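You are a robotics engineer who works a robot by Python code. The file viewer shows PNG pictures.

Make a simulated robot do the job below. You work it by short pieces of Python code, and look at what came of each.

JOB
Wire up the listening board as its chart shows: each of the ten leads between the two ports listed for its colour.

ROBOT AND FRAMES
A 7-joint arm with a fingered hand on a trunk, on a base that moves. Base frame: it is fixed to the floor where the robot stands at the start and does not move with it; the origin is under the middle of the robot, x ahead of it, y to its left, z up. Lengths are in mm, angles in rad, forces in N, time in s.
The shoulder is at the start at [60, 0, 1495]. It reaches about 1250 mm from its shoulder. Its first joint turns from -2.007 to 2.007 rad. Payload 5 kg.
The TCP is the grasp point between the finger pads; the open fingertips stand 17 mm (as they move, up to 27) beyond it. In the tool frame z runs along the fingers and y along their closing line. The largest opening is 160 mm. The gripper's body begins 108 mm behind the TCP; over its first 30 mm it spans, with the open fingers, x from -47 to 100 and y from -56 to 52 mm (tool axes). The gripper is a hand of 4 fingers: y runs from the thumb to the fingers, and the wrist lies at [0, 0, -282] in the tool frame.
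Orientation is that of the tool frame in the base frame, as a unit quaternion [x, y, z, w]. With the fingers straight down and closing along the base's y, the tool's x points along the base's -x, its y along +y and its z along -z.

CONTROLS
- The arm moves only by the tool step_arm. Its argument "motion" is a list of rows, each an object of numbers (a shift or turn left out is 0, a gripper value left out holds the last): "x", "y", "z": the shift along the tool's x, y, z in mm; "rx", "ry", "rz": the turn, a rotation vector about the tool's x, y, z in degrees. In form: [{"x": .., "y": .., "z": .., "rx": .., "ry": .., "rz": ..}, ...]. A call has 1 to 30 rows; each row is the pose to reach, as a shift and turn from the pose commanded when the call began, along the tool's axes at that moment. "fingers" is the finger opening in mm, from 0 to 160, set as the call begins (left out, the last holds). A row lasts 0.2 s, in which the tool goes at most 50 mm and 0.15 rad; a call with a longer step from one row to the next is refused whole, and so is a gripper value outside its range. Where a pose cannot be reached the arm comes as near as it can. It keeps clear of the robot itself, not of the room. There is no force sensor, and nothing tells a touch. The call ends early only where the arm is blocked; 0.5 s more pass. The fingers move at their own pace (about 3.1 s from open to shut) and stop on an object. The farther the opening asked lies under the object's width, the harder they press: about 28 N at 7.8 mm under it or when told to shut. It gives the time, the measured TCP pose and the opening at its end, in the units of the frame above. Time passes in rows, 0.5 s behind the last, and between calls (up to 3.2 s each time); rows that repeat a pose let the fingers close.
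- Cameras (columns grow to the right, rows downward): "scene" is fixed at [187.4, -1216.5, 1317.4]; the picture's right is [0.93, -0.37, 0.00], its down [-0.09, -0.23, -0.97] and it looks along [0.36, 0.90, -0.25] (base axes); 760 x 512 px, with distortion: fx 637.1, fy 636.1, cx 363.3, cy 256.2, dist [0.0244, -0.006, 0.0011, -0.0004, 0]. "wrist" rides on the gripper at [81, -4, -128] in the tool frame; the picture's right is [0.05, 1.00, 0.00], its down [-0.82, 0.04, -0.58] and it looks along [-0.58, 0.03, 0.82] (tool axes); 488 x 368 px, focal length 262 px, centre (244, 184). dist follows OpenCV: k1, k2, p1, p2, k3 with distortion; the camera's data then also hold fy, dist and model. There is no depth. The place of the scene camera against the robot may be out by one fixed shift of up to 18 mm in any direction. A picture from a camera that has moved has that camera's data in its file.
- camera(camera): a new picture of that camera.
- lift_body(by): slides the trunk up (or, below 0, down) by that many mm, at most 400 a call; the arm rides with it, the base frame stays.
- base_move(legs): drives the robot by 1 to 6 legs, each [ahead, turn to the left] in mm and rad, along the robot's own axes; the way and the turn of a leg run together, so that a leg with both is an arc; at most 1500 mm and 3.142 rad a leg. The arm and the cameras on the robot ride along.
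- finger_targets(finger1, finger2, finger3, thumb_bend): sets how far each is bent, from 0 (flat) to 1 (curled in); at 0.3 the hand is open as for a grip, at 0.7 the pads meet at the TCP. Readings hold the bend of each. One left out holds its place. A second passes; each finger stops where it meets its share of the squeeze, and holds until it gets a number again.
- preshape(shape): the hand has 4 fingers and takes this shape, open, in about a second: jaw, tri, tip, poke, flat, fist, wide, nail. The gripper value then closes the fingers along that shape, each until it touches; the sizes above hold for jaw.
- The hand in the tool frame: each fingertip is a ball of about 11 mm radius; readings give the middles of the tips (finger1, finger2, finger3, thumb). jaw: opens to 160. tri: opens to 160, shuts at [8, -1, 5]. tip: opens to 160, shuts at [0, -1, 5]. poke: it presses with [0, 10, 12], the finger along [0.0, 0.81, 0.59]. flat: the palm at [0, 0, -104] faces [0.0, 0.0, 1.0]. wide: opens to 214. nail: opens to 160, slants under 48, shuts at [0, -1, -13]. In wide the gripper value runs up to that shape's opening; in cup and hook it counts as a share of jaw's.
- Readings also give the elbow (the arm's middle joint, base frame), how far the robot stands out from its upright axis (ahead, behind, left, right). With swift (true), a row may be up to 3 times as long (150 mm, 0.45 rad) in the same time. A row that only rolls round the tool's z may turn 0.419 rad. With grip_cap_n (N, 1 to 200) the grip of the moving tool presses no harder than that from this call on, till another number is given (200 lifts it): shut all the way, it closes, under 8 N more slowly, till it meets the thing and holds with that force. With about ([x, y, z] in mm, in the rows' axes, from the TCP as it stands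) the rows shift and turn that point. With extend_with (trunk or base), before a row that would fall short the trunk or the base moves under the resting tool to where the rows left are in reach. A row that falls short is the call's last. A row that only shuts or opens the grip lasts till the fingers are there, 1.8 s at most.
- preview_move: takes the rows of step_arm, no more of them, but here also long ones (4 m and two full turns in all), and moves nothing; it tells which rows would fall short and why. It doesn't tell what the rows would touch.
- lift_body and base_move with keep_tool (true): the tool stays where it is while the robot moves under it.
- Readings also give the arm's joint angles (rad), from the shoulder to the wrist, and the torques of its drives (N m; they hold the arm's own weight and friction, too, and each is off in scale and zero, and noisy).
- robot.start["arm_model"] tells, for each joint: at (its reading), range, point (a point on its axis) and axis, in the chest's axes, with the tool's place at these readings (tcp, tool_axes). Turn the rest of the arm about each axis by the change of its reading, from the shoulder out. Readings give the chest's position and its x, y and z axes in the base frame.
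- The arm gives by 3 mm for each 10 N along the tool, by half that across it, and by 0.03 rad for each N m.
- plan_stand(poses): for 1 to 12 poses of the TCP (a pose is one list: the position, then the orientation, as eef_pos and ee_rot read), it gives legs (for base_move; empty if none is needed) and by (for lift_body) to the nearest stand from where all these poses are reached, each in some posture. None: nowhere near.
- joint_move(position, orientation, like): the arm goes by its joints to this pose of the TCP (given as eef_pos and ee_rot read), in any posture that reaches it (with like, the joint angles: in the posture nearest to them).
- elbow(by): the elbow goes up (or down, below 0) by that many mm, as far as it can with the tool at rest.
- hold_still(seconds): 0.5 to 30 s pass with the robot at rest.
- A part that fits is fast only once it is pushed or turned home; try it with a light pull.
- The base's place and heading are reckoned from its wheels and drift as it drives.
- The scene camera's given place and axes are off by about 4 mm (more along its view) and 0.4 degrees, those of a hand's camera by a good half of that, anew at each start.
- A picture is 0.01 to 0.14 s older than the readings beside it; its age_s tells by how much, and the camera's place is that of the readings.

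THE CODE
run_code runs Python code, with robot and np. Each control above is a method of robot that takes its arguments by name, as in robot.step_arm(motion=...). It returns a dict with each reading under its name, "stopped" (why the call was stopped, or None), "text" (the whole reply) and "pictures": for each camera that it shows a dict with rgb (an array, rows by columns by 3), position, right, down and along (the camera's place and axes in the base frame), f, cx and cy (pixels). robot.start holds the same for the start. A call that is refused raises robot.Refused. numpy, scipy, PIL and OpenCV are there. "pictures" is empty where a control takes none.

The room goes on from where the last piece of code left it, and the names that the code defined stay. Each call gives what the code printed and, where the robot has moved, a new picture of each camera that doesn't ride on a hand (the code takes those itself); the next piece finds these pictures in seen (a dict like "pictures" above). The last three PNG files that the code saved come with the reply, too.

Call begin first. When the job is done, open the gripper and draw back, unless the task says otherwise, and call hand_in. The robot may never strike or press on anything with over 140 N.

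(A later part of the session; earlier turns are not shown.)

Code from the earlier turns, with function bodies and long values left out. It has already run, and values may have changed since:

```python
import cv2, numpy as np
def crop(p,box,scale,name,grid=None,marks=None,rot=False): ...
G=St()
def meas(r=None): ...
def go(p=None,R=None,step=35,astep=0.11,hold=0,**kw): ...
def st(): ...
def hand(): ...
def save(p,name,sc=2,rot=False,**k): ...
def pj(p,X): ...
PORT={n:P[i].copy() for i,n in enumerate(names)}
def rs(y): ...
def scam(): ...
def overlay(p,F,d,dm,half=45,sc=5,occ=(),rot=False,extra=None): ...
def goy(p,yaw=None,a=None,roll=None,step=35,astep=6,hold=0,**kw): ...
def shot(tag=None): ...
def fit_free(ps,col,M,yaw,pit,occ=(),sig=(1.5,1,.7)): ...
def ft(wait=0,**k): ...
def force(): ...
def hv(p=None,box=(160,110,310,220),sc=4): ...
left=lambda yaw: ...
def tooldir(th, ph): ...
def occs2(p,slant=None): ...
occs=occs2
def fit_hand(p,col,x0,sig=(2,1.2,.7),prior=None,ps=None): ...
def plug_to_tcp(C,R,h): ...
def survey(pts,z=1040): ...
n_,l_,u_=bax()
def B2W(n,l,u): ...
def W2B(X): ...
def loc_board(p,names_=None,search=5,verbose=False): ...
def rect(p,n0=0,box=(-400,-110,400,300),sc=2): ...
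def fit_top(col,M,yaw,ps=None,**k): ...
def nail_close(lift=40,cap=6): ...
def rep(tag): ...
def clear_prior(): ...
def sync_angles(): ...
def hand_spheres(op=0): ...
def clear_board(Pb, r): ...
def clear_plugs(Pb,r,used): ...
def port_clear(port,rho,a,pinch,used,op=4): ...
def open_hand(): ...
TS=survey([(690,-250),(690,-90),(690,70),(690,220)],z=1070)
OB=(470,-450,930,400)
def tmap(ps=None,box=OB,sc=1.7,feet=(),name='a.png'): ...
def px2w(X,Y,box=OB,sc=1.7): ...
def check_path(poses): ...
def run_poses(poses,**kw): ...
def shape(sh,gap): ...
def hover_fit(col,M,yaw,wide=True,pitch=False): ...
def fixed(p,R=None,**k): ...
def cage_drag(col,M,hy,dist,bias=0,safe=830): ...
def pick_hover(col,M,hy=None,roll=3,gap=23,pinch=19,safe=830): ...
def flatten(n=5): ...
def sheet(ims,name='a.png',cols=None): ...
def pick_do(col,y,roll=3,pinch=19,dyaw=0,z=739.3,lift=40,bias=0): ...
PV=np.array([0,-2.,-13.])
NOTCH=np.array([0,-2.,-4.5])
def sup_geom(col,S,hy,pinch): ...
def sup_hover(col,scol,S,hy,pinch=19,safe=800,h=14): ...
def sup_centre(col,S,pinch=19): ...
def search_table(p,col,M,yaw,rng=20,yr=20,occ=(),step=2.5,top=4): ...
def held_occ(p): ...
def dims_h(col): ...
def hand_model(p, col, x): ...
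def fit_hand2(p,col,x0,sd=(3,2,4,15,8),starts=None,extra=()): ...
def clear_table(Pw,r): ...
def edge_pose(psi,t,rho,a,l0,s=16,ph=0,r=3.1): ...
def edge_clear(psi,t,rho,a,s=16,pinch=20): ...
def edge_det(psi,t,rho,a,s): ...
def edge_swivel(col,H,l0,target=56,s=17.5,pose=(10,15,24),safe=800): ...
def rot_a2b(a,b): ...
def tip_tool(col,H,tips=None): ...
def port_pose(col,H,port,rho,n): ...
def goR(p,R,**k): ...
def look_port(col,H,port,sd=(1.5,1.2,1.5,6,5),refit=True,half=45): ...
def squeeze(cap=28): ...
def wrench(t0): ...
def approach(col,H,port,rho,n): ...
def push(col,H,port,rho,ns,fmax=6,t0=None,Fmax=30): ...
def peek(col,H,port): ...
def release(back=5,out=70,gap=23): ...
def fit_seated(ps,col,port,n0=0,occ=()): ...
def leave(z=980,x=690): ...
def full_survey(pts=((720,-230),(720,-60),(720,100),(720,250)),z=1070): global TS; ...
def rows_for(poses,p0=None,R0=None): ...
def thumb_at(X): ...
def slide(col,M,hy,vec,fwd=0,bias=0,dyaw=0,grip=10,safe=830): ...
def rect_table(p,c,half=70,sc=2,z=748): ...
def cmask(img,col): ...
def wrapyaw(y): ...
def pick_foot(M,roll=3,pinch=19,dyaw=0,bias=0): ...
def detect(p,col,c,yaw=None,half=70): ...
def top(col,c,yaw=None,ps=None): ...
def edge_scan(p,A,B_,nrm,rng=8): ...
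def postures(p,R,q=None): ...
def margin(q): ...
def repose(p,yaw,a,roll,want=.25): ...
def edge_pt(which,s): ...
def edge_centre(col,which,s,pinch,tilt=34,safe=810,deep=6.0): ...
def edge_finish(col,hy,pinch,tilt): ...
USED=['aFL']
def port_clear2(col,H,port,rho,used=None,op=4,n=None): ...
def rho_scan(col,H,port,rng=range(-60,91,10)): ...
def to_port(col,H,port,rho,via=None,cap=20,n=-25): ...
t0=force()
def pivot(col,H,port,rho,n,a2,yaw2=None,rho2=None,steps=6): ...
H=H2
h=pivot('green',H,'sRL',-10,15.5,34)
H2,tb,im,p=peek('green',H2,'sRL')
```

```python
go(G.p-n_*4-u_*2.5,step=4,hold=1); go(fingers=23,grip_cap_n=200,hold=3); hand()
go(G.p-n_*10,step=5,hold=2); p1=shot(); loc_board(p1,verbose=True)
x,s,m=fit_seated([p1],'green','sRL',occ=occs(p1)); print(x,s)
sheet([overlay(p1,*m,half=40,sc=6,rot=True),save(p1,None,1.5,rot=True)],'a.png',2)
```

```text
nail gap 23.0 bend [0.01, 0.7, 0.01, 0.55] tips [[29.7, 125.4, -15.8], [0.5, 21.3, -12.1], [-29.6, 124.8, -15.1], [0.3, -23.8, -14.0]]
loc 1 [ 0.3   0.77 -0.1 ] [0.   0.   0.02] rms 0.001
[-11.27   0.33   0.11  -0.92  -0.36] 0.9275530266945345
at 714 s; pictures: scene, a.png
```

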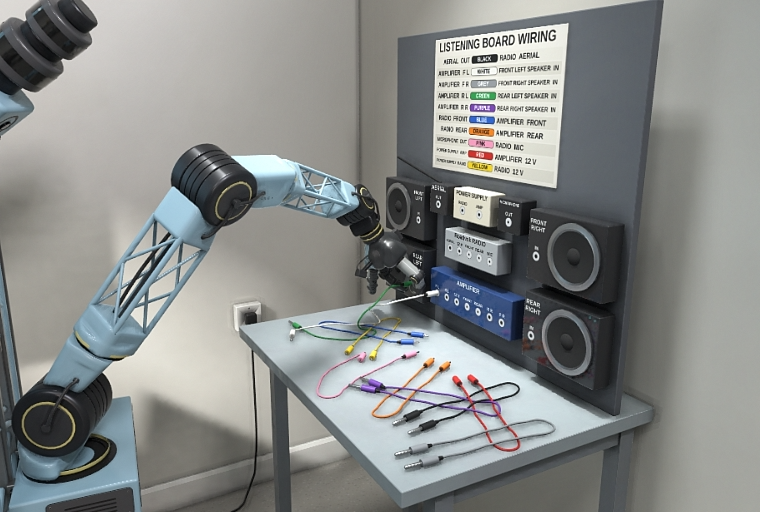

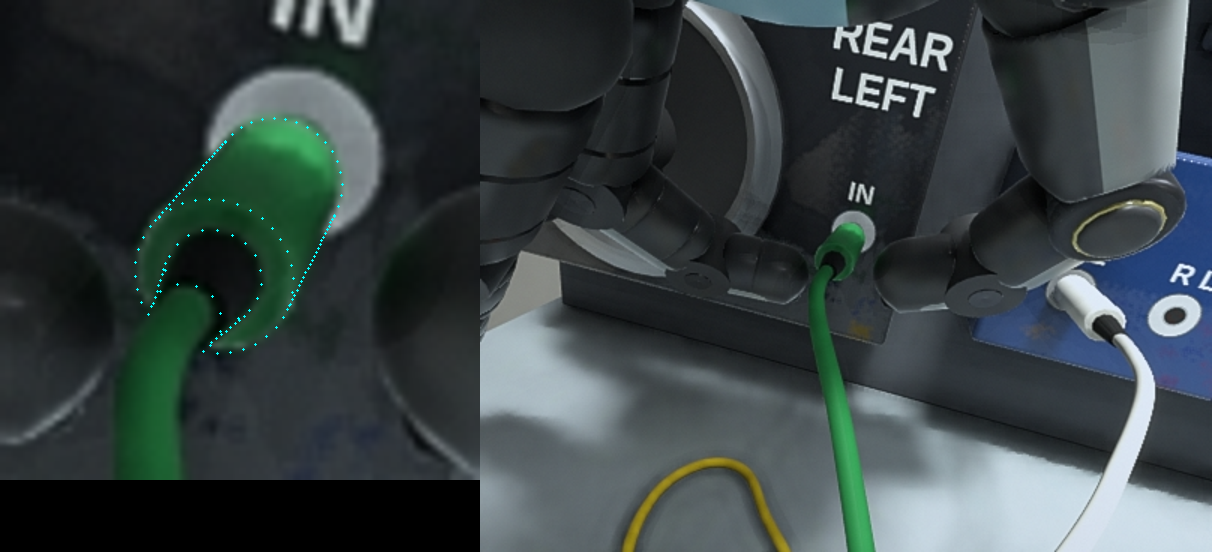

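```python
def rear_grip(col,port,rho,a,nplug,yaw=0,back=39,cap=20,y=-1.2):
    h=np.array([back,y,0,a,yaw]); n=dims_h(col)['Lp']+nplug
    T_,R=port_pose(col,h,port,rho,n); goR(T_,R,step=6,astep=.06,hold=2)
    G.off=G.off+.6*(meas()[0]-G.p-G.off); goR(T_,R,hold=1)
    im=hv(box=(170,110,310,240),sc=3.4)
    go(fingers=0,grip_cap_n=cap,hold=4); hand(); flatten(); hand()
    return h,n,[im,hv(box=(170,110,310,240),sc=3.4)]
print(port_clear2('green',[39,-1.2,0,34,-5],'sRL',-10),G.tips)
h,n,ims=rear_grip('green','sRL',-10,34,-10,yaw=-5)
print(wrench(t0)); sheet(ims)
```

```text
(16.8, 3, 28.7, 0) [[30.0, 124.7, -16.1], [-0.2, 11.3, -12.0], [-29.3, 126.3, -15.2], [-0.6, -15.7, -14.8]]
nail gap 2.5 bend [0.24, 0.75, 0.17, 0.87] tips [[29.4, 99.6, 2.9], [0.2, 8.7, -13.1], [-30.2, 105.4, -0.5], [-0.1, -15.4, -15.2]]
fingers gap 127.2 bend [0.01, 0.75, 0.05, 0.88] tips [[29.9, 124.4, -14.2], [0.2, 8.7, -13.1], [-30.0, 119.3, -11.0], [-0.1, -15.4, -15.2]]
[ 6.8   0.96 -2.4 ]
at 723 s; pictures: scene, a.png
```

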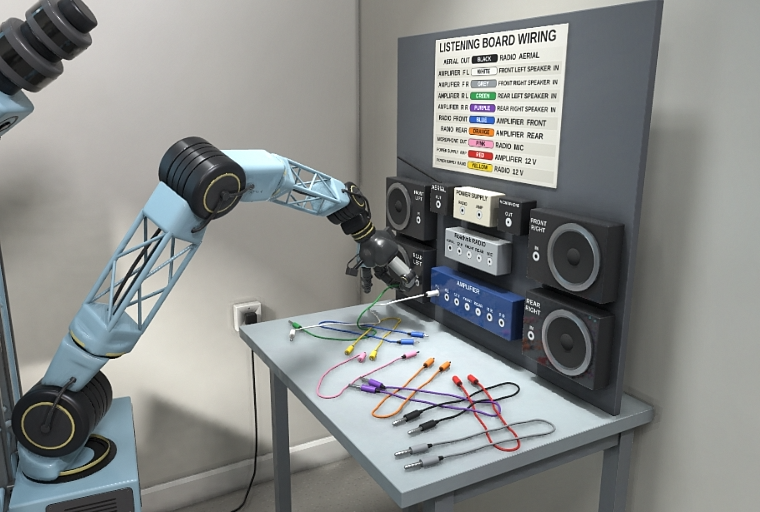

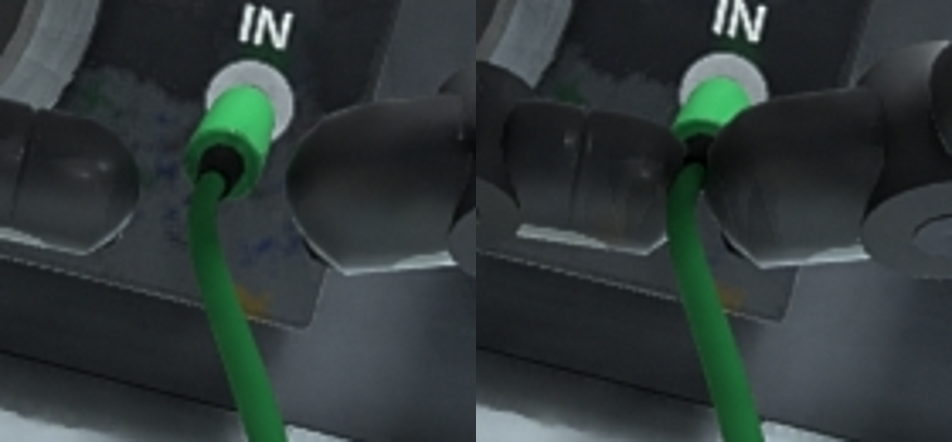

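```python
t0=force(); ims=[]
for nn_ in (n+3,n+6,n+9,n+12,n+15,n+18):
    ok=push('green',h,'sRL',-10,[nn_],t0=t0,Fmax=18); ims.append(hv(box=(170,110,310,240),sc=2.2))
    if not ok: break
hand(); sheet(ims)
```

```text
22.4 lag [-2.  -1.1 -1.1] F [7. 1. 1.] rot [ 0.1  0.2 -0.2]
25.4 lag [-4.4  0.2 -1. ] F [14.  1.  3.] rot [ 0.2  0.  -0.1]
28.4 lag [-6.1 -1.3 -1.7] F [18. -0.  5.] rot [ 0.2 -0.1 -0.1]
fingers gap 129.9 bend [0.0, 0.75, 0.0, 0.88] tips [[30.3, 127.1, -16.6], [0.2, 8.7, -13.1], [-30.7, 125.6, -15.8], [0.5, -14.7, -16.0]]
at 725 s; pictures: scene, a.png
```

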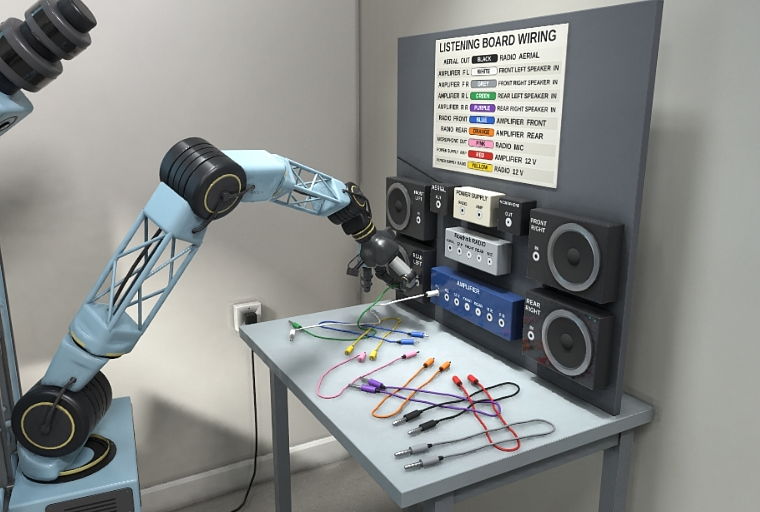

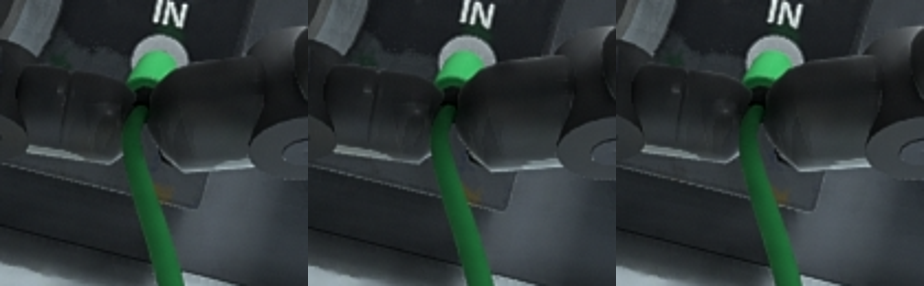

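```python
go(G.p-n_*8,step=4,hold=1); go(fingers=23,grip_cap_n=200,hold=3); hand()
go(G.p-n_*25+[0,0,10],step=8,hold=2); p1=shot(); loc_board(p1,verbose=True); st()
go(G.p-n_*10+[0,0,60],step=10,hold=2); p2=shot(); loc_board(p2,verbose=True)
x,s,m=fit_seated([p1,p2],'green','sRL',n0=-5); print(x,s)
sc_=scam()
sheet([overlay(p1,*m,half=35,sc=7,rot=True),overlay(p2,*m,half=35,sc=7,rot=True),crop(sc_,(380,250,460,320),7,None)],'a.png',3)
```

```text
nail gap 23.8 bend [0.01, 0.7, 0.02, 0.54] tips [[29.6, 125.4, -14.5], [0.1, 22.1, -12.2], [-30.1, 125.2, -14.4], [0.0, -24.3, -13.8]]
loc 2 [-0.22 -1.07 -0.69] [ 0.    0.02 -0.01] rms 0.01
t 728.4 pos [821.4 197.4 845.1] err [0.97 0.02 3.04] rerr(deg) [0.11 0.13 0.08] gap 23.8 q [0.405, 0.476, 0.998, 1.662, -0.953, 0.843, -0.86]
loc 3 [ 0.85 -0.07  1.04] [ 0.05 -0.03  0.01] rms 0.012
[-9.88  0.04  0.07  0.1  -0.05] 1.152105355060599
at 730 s; pictures: scene, a.png
```

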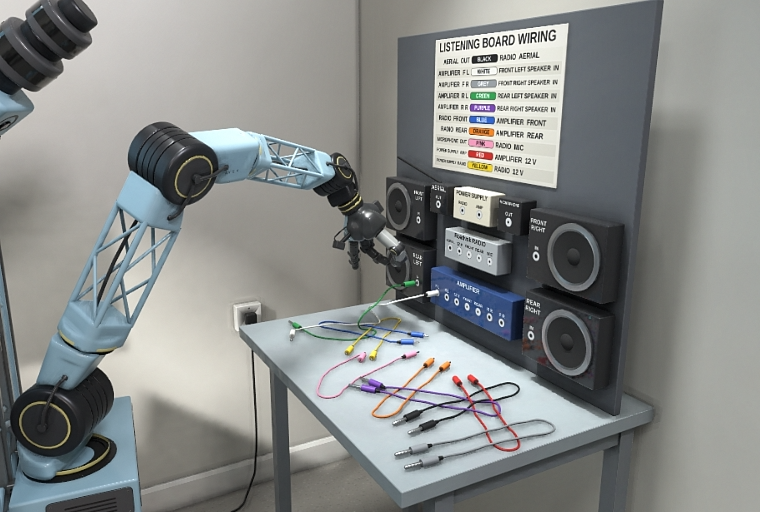

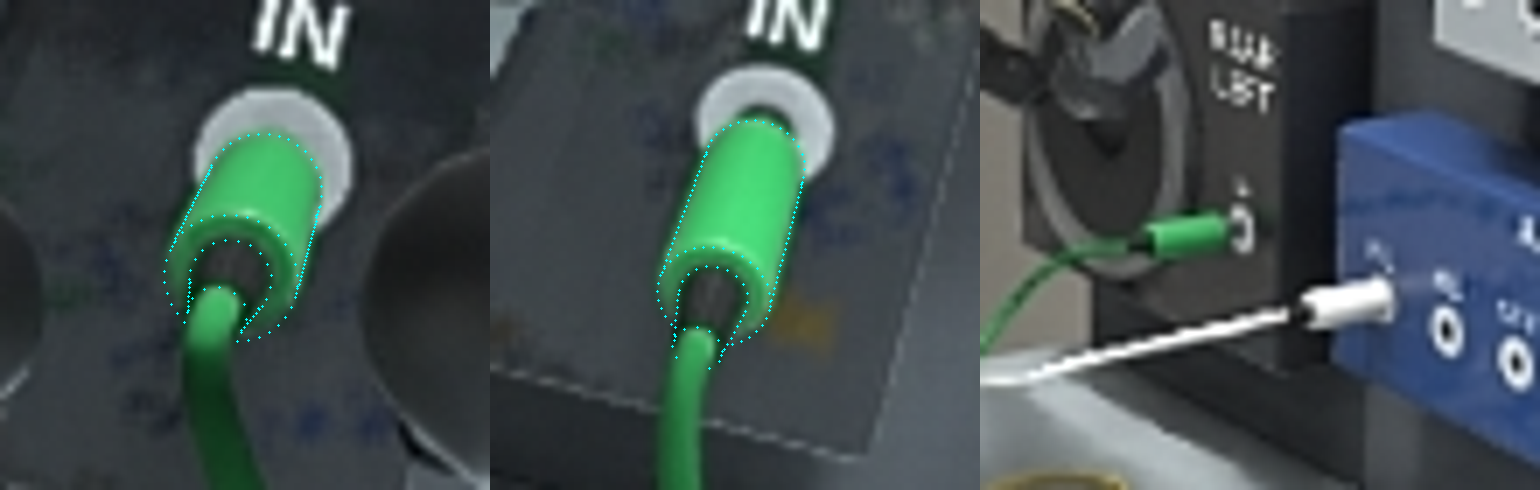

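```python
hb=np.array([23,-1.8,0,34,-4]); n=dims_h('green')['Lp']-10
T_,R=port_pose('green',hb,'sRL',-10,n)
goR(T_-n_*25,R,step=10); goR(T_,R,step=6,hold=2)
p=shot(); pm,Rm,_,_=loc_board(p,verbose=True); G.off=pm-G.p; goR(T_,R,hold=2); print(np.array([n_,l_,u_])@(meas()[0]-T_))
t0=force(); im=hv(box=(170,110,310,240),sc=3.4)
go(fingers=0,grip_cap_n=28,hold=4); hand(); print(wrench(t0)); flatten(); hand(); print(wrench(t0))
sheet([im,hv(box=(170,110,310,240),sc=3.4)])
```

```text
loc 1 [ 0.04  0.37 -0.85] [0.03 0.01 0.01] rms 0.002
[-0.04 -0.78  0.87]
nail gap 5.8 bend [0.23, 0.74, 0.18, 0.87] tips [[29.8, 98.6, 2.5], [0.3, 11.7, -11.8], [-29.8, 104.8, -0.6], [-0.2, -16.4, -15.9]]
[-0.28  0.36  0.34]
fingers gap 131.2 bend [0.0, 0.74, 0.02, 0.87] tips [[29.4, 126.2, -16.7], [0.3, 11.7, -11.8], [-29.7, 123.2, -13.7], [-0.2, -16.4, -15.9]]
[-2.12  1.38  2.1 ]
at 738 s; pictures: scene, a.png
```

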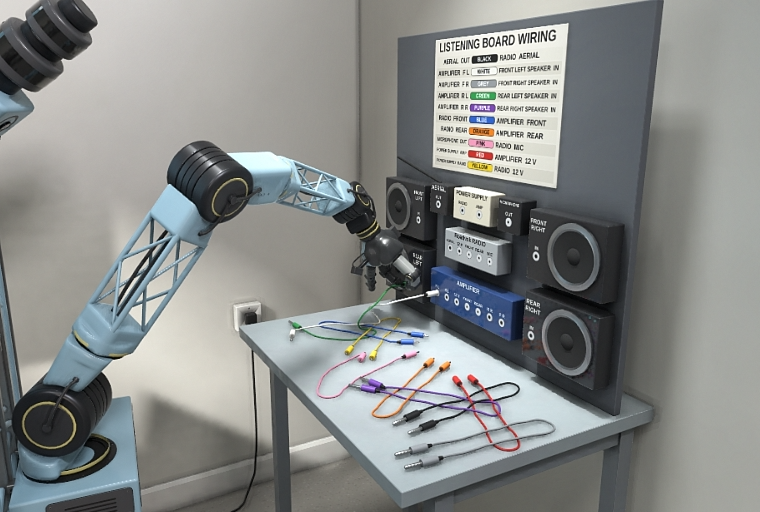

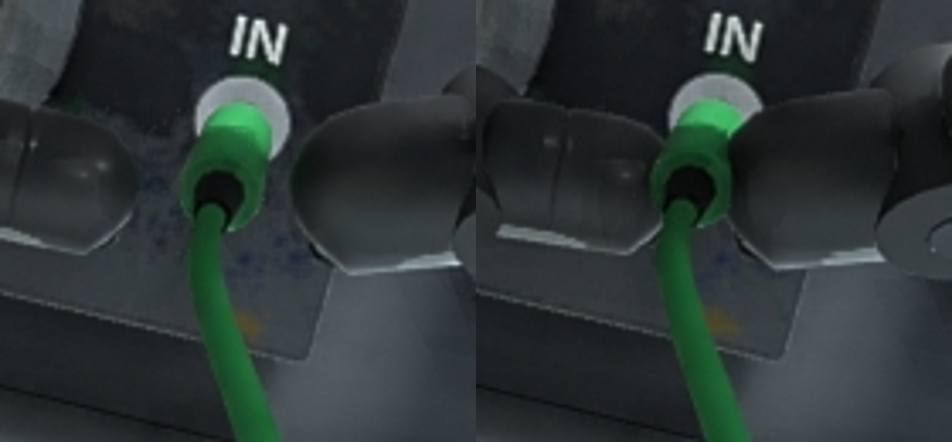

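```python
def wig(col,H,port,rho,n,r=1.5,t0=None,dl=0,du=0):
    T_,R=port_pose(col,H,port,rho,n); c=T_-G.off+l_*dl+u_*du
    ps=[(c+r*(np.cos(t)*u_+np.sin(t)*l_),R) for t in np.arange(6)*np.pi/3] if r else []
    run_poses(ps+[(c,R)]*2); e=np.array([n_,l_,u_])@(meas()[0]-T_); F=wrench(t0); print(round(n,1),'lag',e.round(1),'F',F.round(0)); return e,F
ims=[]
for k,r in ((2,0),(4,0),(6,1.5),(8,1.5),(10,1.5)):
    e,F=wig('green',hb,'sRL',-10,n+k,r,t0); ims.append(hv(box=(190,110,300,220),sc=3.2))
    if F[0]>20: break
p=shot(); loc_board(p); x,s,m=fit_seated([p],'green','sRL',n0=-5,occ=occs(p)); print(x,s)
sheet(ims)
```

```text
21.4 lag [-2.1 -1.5 -0.8] F [5. 2. 3.]
23.4 lag [-3.7 -1.3 -0.9] F [10.  3.  4.]
25.4 lag [-2.7  0.6 -1.7] F [10.  2.  4.]
27.4 lag [-3.2  0.4  0.3] F [13.  1.  6.]
29.4 lag [-2.5 -1.8 -1.5] F [10.  3.  5.]
[-2.3  -0.25 -0.12  0.02 -0.09] 0.9386340809627035
at 745 s; pictures: scene, a.png
```

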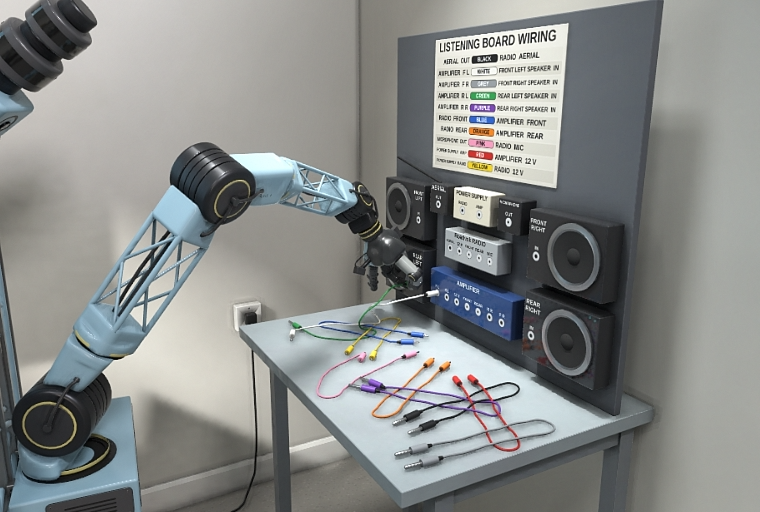

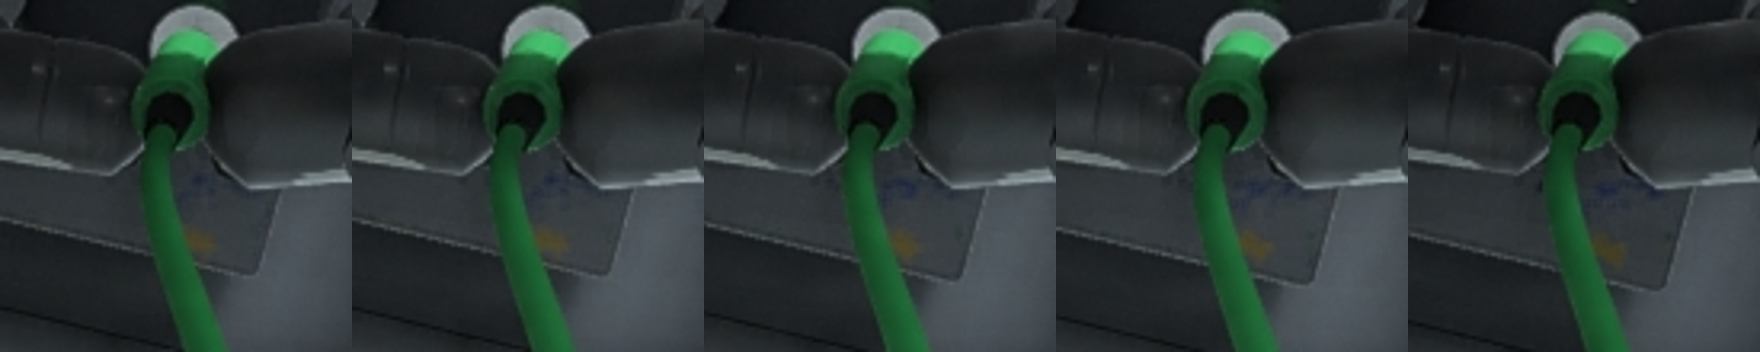

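```python
ims=[]
for k,r in ((12,1.5),(14,1.5),(16,1.2),(18,1.2)):
    e,F=wig('green',hb,'sRL',-10,n+k,r,t0,du=-1.5,dl=-.5); p=shot(); loc_board(p); x,s,m=fit_seated([p],'green','sRL',n0=-1,occ=occs(p)); print(x,s); ims.append(overlay(p,*m,half=35,sc=5,rot=True))
    if F[0]>20: break
sheet(ims)
```

```text
31.4 lag [-2.5 -2.8 -0.8] F [9. 5. 1.]
[-2.34  0.31  0.09 -1.57 -0.33] 0.9256385643006211
33.4 lag [-3.3 -2.6 -0.5] F [12.  6.  3.]
[-1.66  0.37  0.17 -1.73 -0.39] 0.9416801746164267
35.4 lag [-4.2 -3.1 -0.9] F [14.  8.  5.]
[-1.86  0.19  0.04 -1.57 -0.69] 0.9617512005996692
37.4 lag [-5.7 -2.8 -2. ] F [16.  8.  3.]
[-0.36  0.   -0.03  1.3   1.01] 0.4371450807387276
at 752 s; pictures: scene, a.png
```

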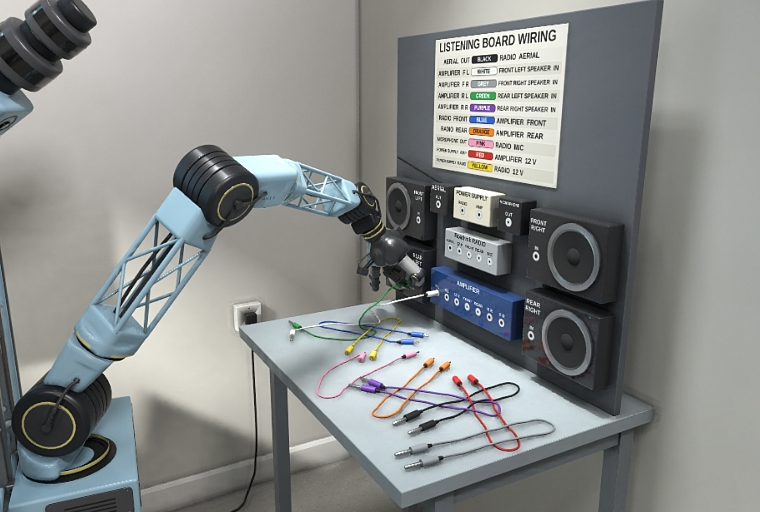

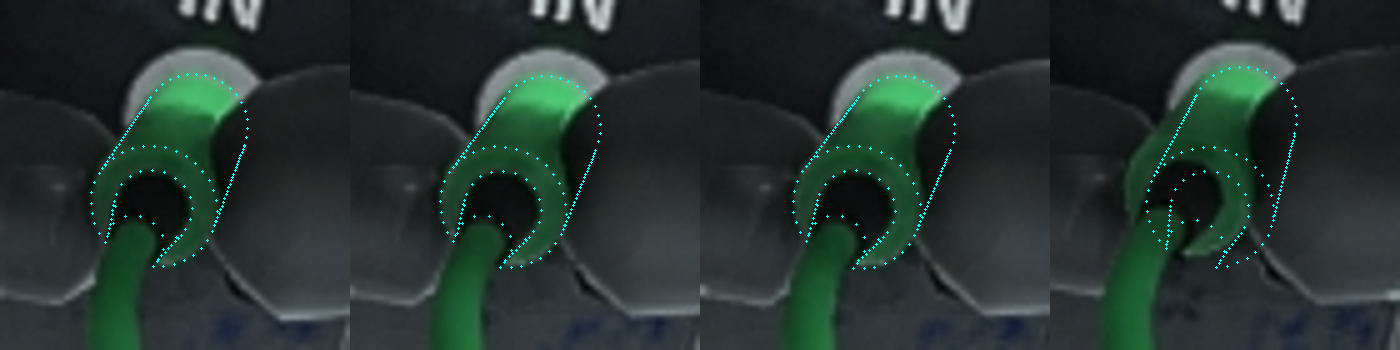

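```python
def check_seat(col,port,n0=0,up=60):
    go(G.p-n_*25+[0,0,10],step=8,hold=2); p1=shot(); loc_board(p1,verbose=True)
    go(G.p-n_*10+[0,0,up],step=12,hold=2); p2=shot(); loc_board(p2,verbose=True)
    x,s,m=fit_seated([p1,p2],col,port,n0=n0); print('seat',x,round(s,2))
    sc_=scam(); uv=pj(sc_,PORT[port]).ravel()
    return x,[overlay(p1,*m,half=35,sc=7,rot=True),overlay(p2,*m,half=35,sc=7,rot=True),crop(sc_,(int(uv[0]-40),int(uv[1]-30),int(uv[0]+30),int(uv[1]+40)),7,None)]
go(G.p-n_*6-l_*2,step=4,hold=1); go(fingers=23,grip_cap_n=200,hold=3); hand()
x,ims=check_seat('green','sRL'); sheet(ims)
```

```text
nail gap 23.1 bend [0.01, 0.7, 0.0, 0.54] tips [[30.2, 123.3, -14.2], [-0.4, 22.4, -11.7], [-29.5, 125.8, -17.2], [-0.9, -23.8, -13.6]]
loc 1 [ 0.1  -0.03  0.44] [-0.02 -0.01  0.01] rms 0.001
loc 2 [ 0.48 -0.37  0.29] [-0.03 -0.02  0.05] rms 0.01
seat [-0.91  0.28 -0.09 -1.04  0.81] 1.15
at 758 s; pictures: scene, a.png
```

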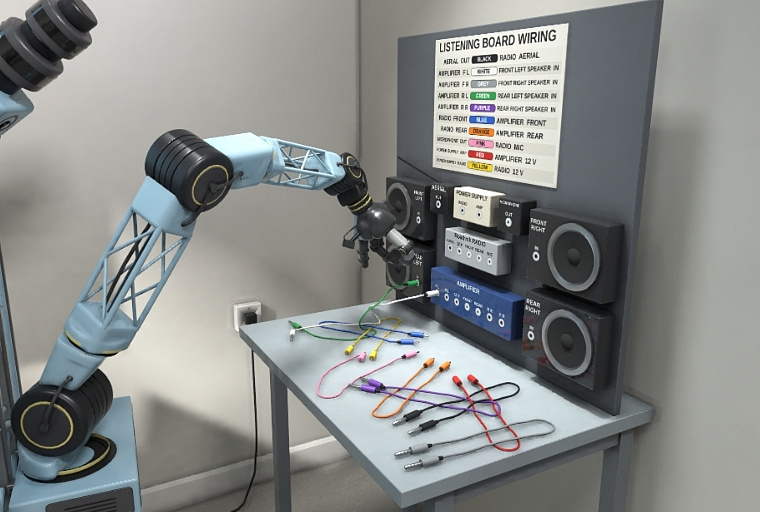

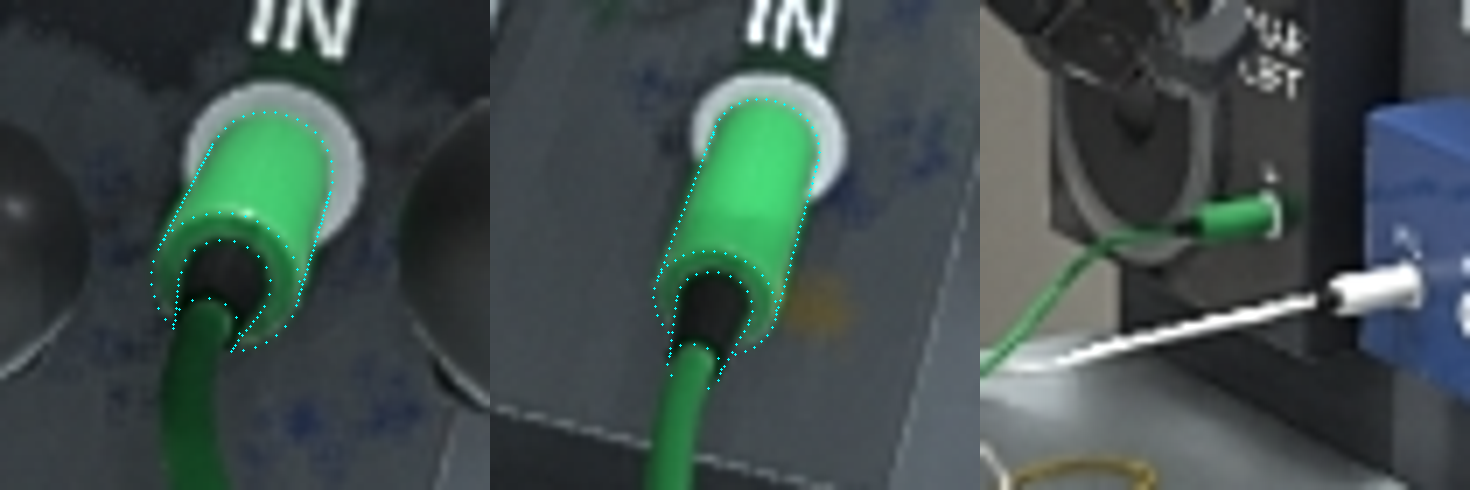

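```python
def regrip(col,port,rho,a,nplug=0,yaw=0,H0=24,cap=28,y=-1.8,far=25):
    hb=np.array([H0,y,0,a,yaw]); n=dims_h(col)['Lp']+nplug
    T_,R=port_pose(col,hb,port,rho,n)
    if far: goR(T_-n_*far,R,step=12)
    goR(T_,R,step=6,hold=2)
    p=shot(); pm,Rm,_,_=loc_board(p); G.off=pm-G.p; goR(T_,R,hold=2)
    t0=force(); go(fingers=0,grip_cap_n=cap,hold=4); g=G.last['finger_gap']; flatten(); print('gap',g,wrench(t0).round(1))
    return hb,n,t0
hb,n,t0=regrip('green','sRL',-10,34,-1,yaw=-4)
ims=[]
for k,r in ((3,2),(5,2),(7,2),(8,1)):
    e,F=wig('green',hb,'sRL',-10,n+k,r,t0); p=shot(); loc_board(p); x,s,m=fit_seated([p],'green','sRL',n0=-1,occ=occs(p)); print(x,s); ims.append(overlay(p,*m,half=35,sc=5,rot=True))
    if F[0]>20: break
go(G.p-n_*(k-1),step=4,hold=1); go(fingers=23,grip_cap_n=200,hold=3)
x,ims2=check_seat('green','sRL'); sheet(ims+ims2,cols=4)
```

```text
gap 6.8 [ 0.8  3.8 -1.7]
31.4 lag [-2.1 -0.6 -0.7] F [7. 5. 0.]
[-0.91  0.07 -0.01  1.21  1.21] 0.3930568435402725
33.4 lag [-3.5 -0.4 -0.7] F [10.  5.  0.]
[-1.23  0.4   0.11 -2.53 -0.11] 0.8420388669715554
35.4 lag [-4.6 -1.9  0.6] F [12.  7.  1.]
[-1.37  0.06 -0.03  0.54  1.02] 0.42175191462924466
36.4 lag [-5.1 -1.9  0.6] F [14.  7.  1.]
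[-0.07  0.02 -0.03  1.26  1.24] 0.4624625300646273
loc 1 [0.14 0.12 0.25] [-0.01 -0.01  0.01] rms 0.001
loc 2 [-0.22 -0.84  0.48] [-0.01 -0.   -0.07] rms 0.01
seat [-0.14  0.27 -0.1  -1.2   1.13] 1.12
at 783 s; pictures: scene, a.png
```

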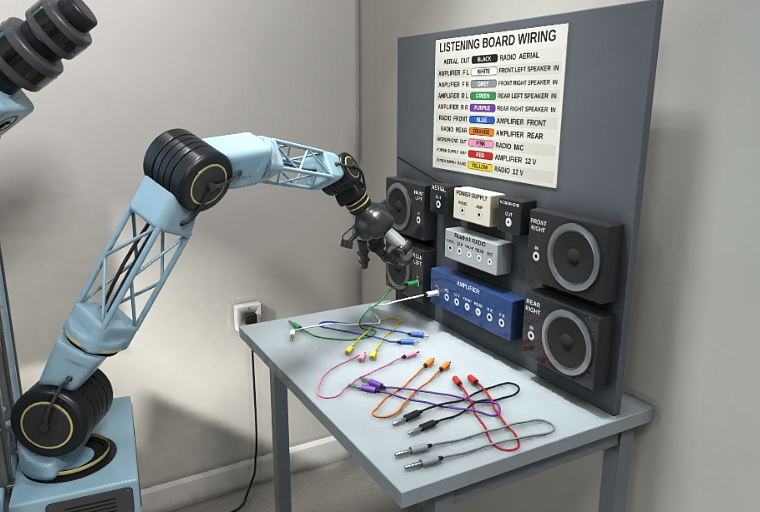

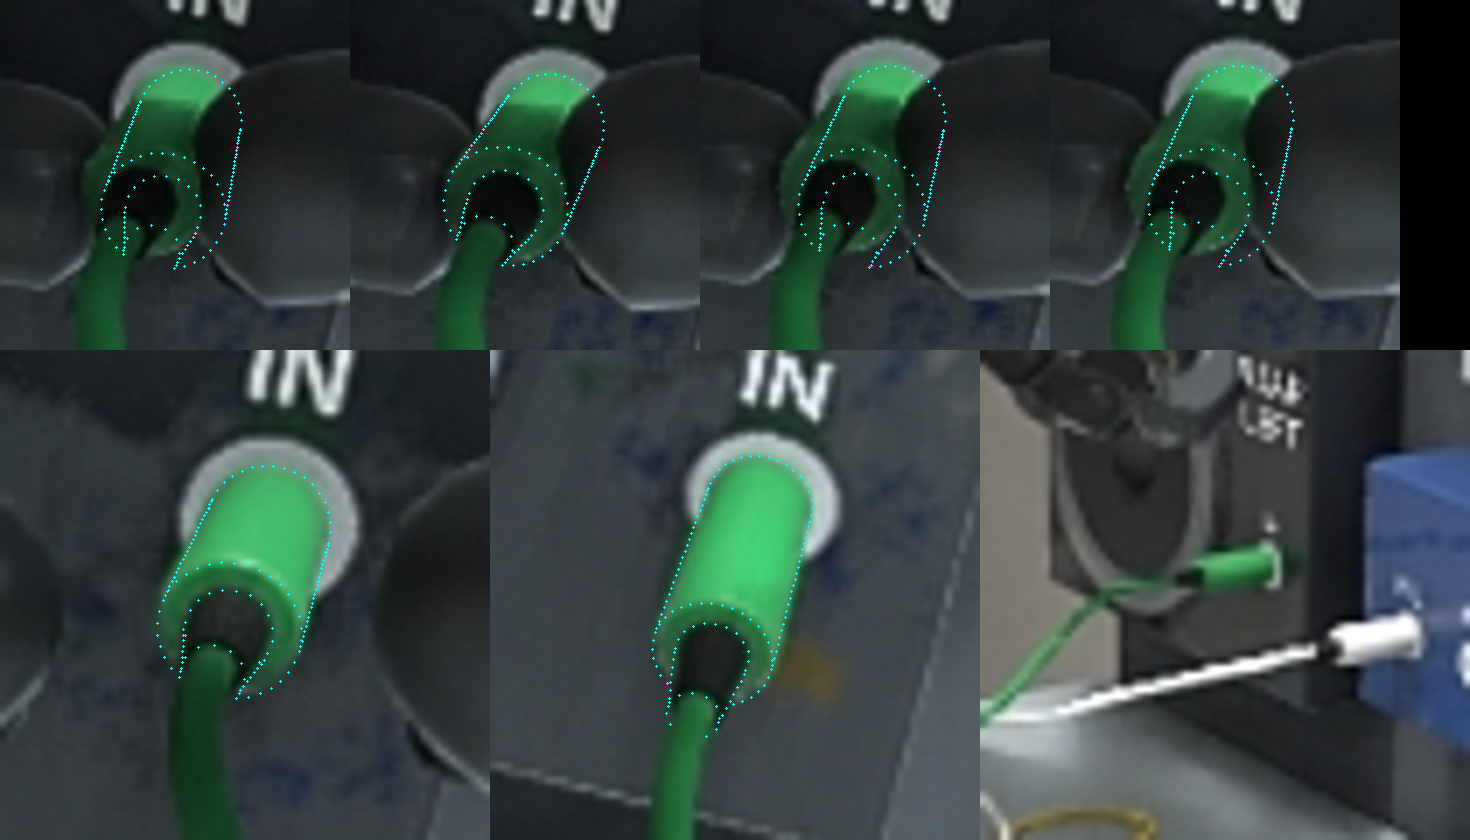

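```python
USED.append('sRL')
regrip.__defaults__=(0,0,24,28,-.7,25)
leave(); st()
full_survey(); im=tmap(); print(OB, im.size)
```

```text
t 785.6 pos [687.7 193.4 979.5] err [-0.48 -0.14  1.46] rerr(deg) [ 0.26 -0.06 -0.01] gap 23.3 q [0.49, 0.176, 0.951, 1.564, -0.269, 1.147, -1.183]
(470, -450, 930, 400) (1445, 782)
at 801 s; pictures: scene, a.png
```

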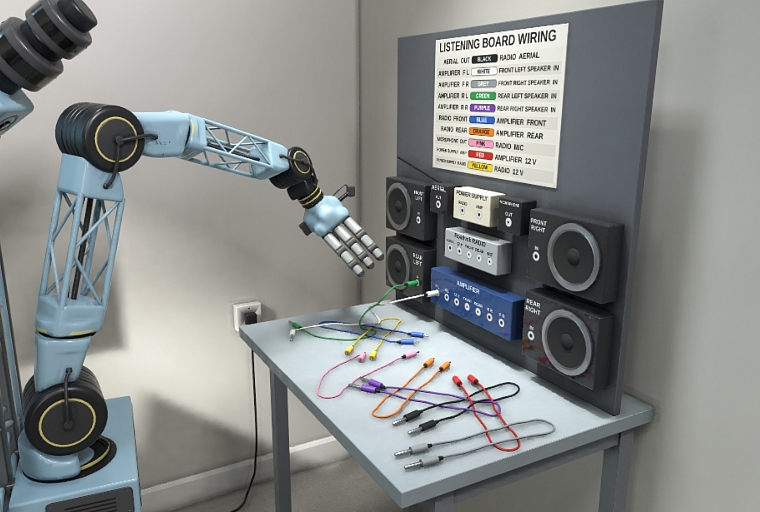

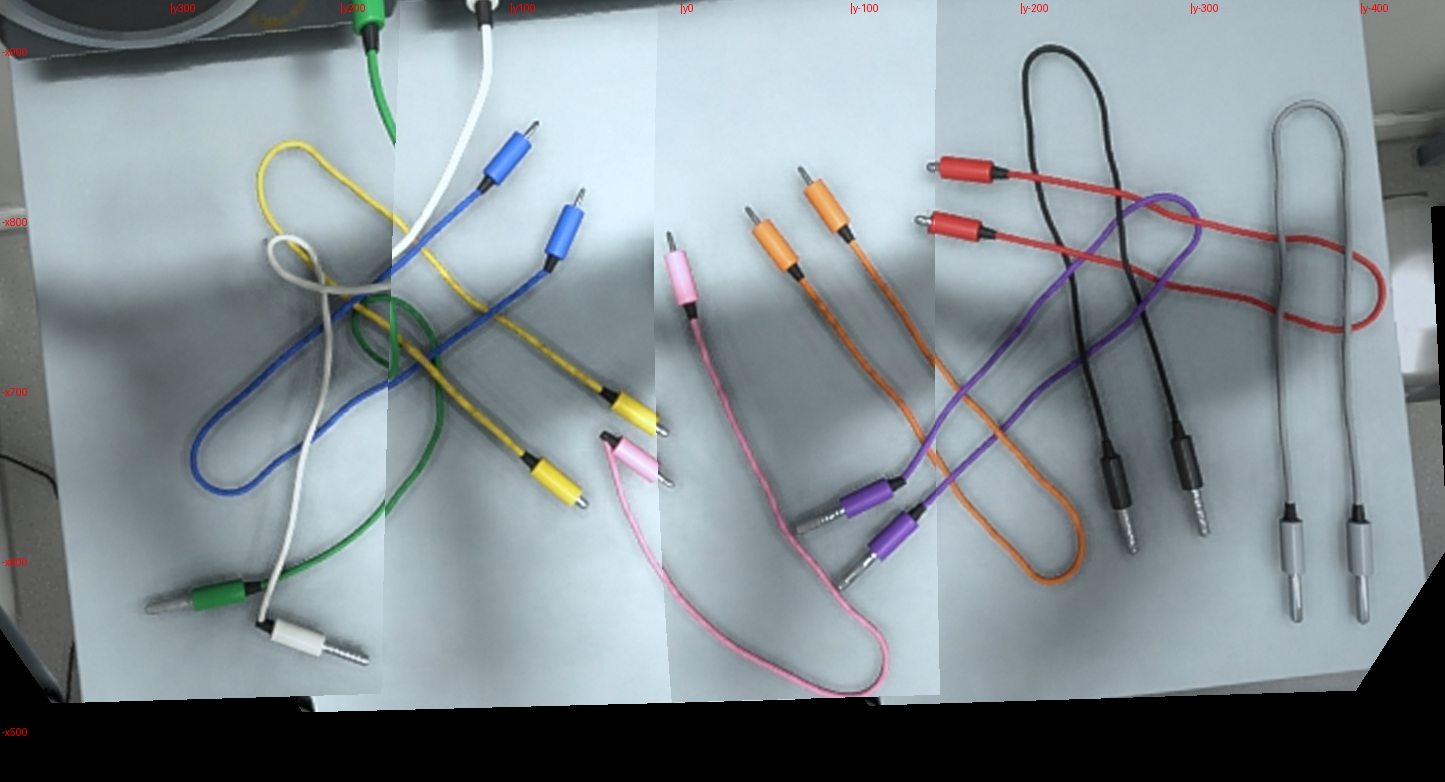

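```python
st()
ims=[]
for p in TS[2:]:
    uv=pj(p,[700,190,745]).ravel(); ims.append(crop(p,(int(uv[0]-75),int(uv[1]-75),int(uv[0]+75),int(uv[1]+75)),5,None))
ims.append(crop(scam(),(280,270,440,370),5,None))
sheet(ims,cols=2)
W2=top('white',(555,225),-107); G2=top('green',(579,272),100)
```

```text
t 801.0 pos [729.7 246.2 918.9] err [3.16 1.15 2.29] rerr(deg) [ 0.14 -0.02 -0.07] gap 211.3 q [-0.129, 0.145, 0.36, 1.737, -0.464, 0.761, 2.3]
white [ 556.8   226.29 -111.98] 1.14
green [ 581.54  270.92 -257.89] 1.04
at 801 s; pictures: a.png
```

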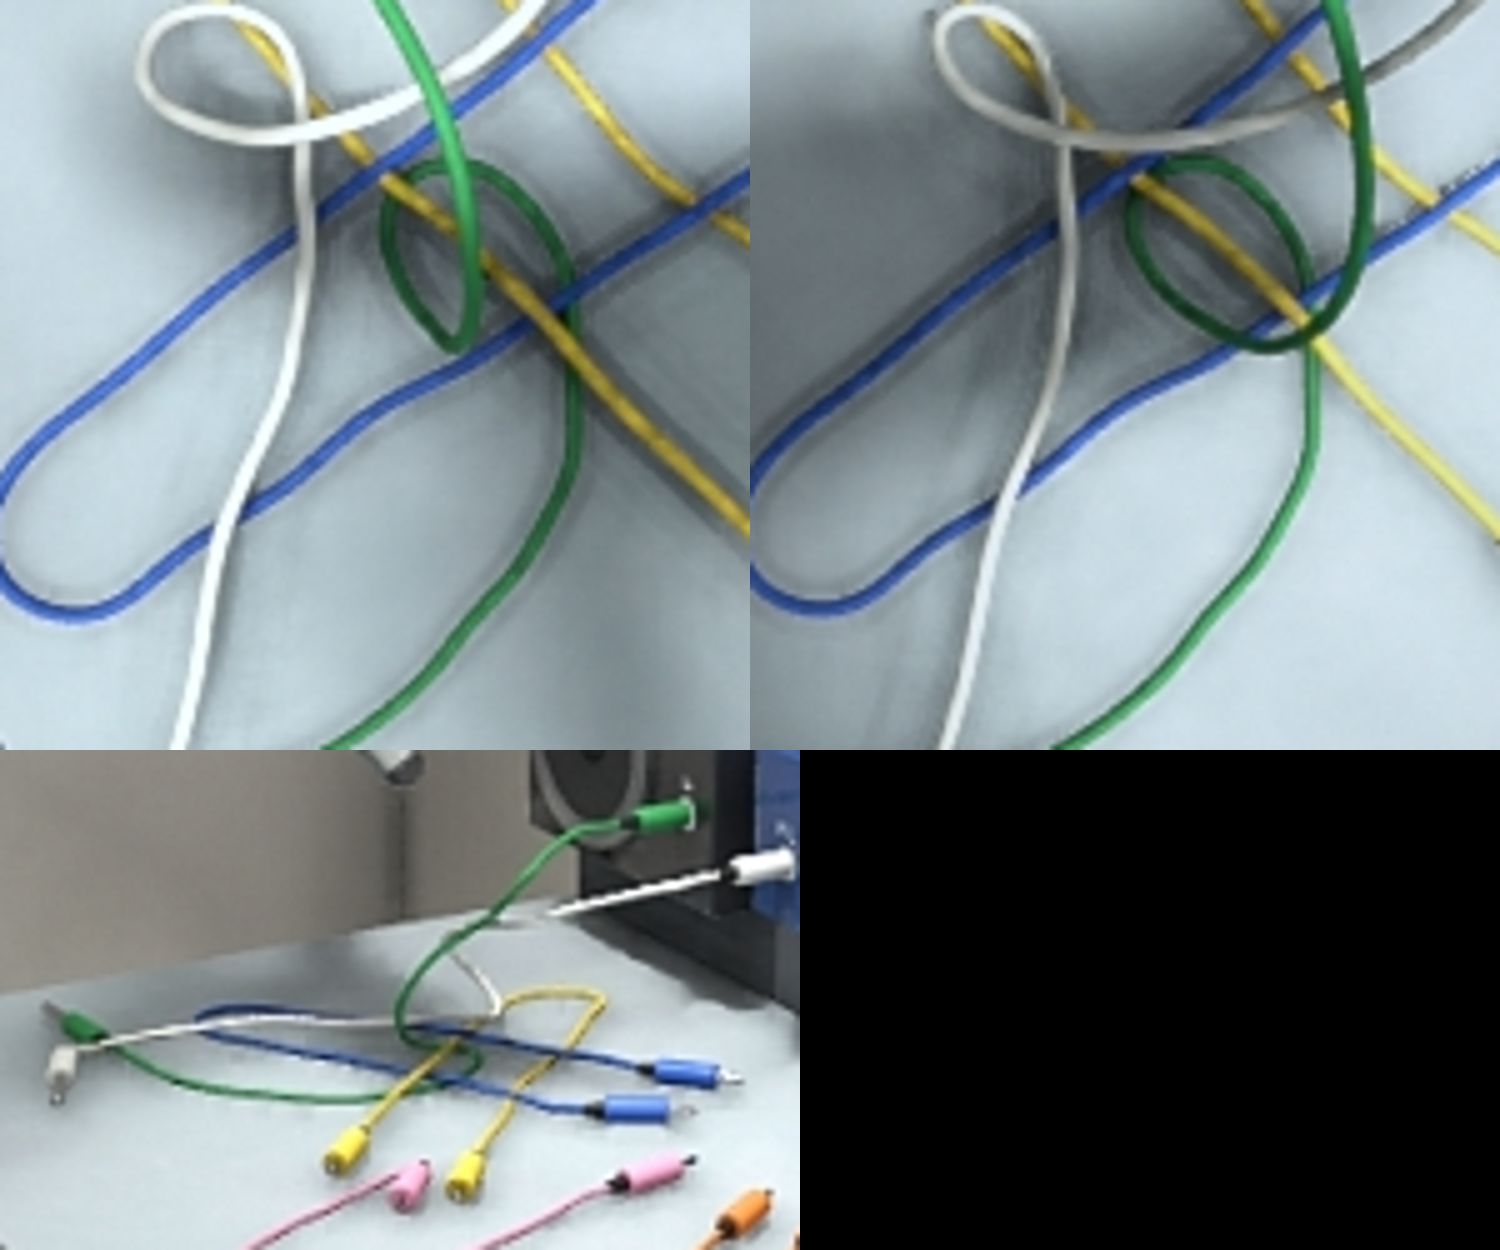

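```python
print(NOTCH,PV)
tmap(box=(470,100,700,380),sc=3.5,feet=[pick_foot(W2)])
```

```text
[ 0.  -2.  -4.5] [  0.  -2. -13.]
at 801 s; pictures: a.png
```

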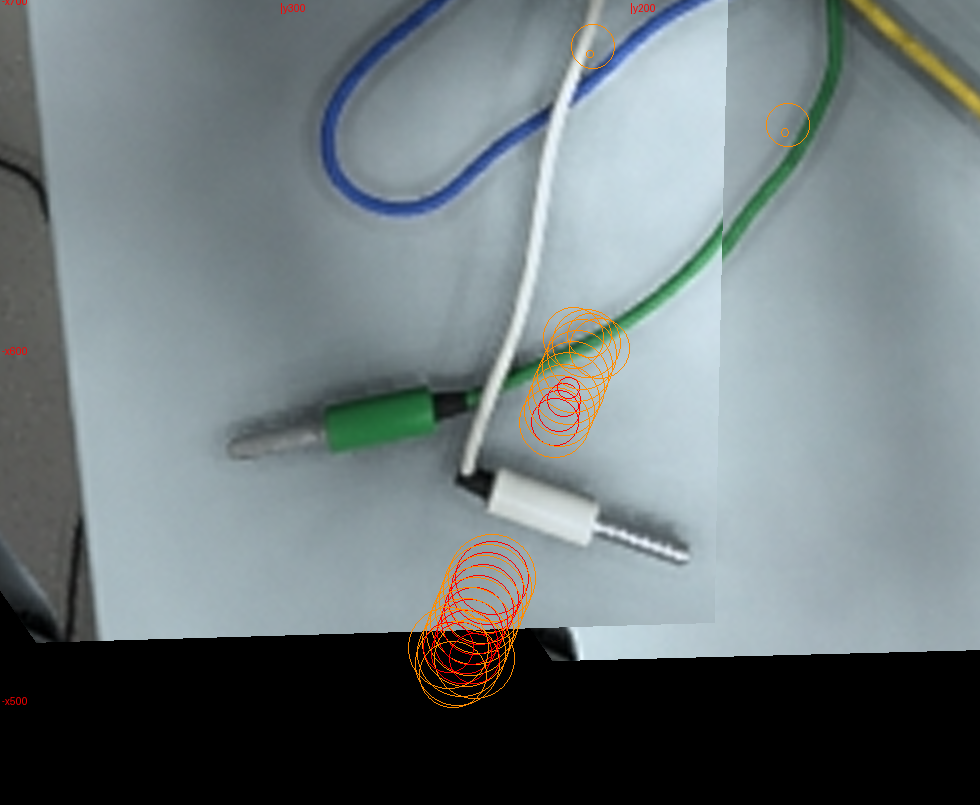

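```python
goy([600,226,900],-112,0,3)
y,s,im,p=pick_hover('white',W2,pinch=22); st()
assert s>.7
h,s,im2=pick_do('white',y,pinch=22)
sheet([im,im2,save(shot(),None,1.3,rot=True)])
```

```text
hover white [ 556.63  224.56 -109.36] 1.17 moved [-0.17 -1.73]
t 812.3 pos [561.7 232.6 766.9] err [2.54 0.1  1.75] rerr(deg) [ 0.27 -0.27  0.3 ] gap 22.9 q [-0.005, 0.178, 0.497, 1.944, -0.143, 1.005, 0.951]
down [ 0.54 -0.03  0.6 ] [ -1.18 -20.87   2.18 -18.39  -0.37  -0.18   0.25]
nail gap 5.0 bend [0.26, 0.74, 0.26, 0.59] tips [[29.8, 96.4, 4.6], [-0.5, 12.3, -12.2], [-29.6, 95.9, 4.2], [0.1, -17.7, -14.0]]
inhand [-11.06  -1.8   -1.52  -2.08   1.61] 1.34
at 821 s; pictures: scene, a.png
```

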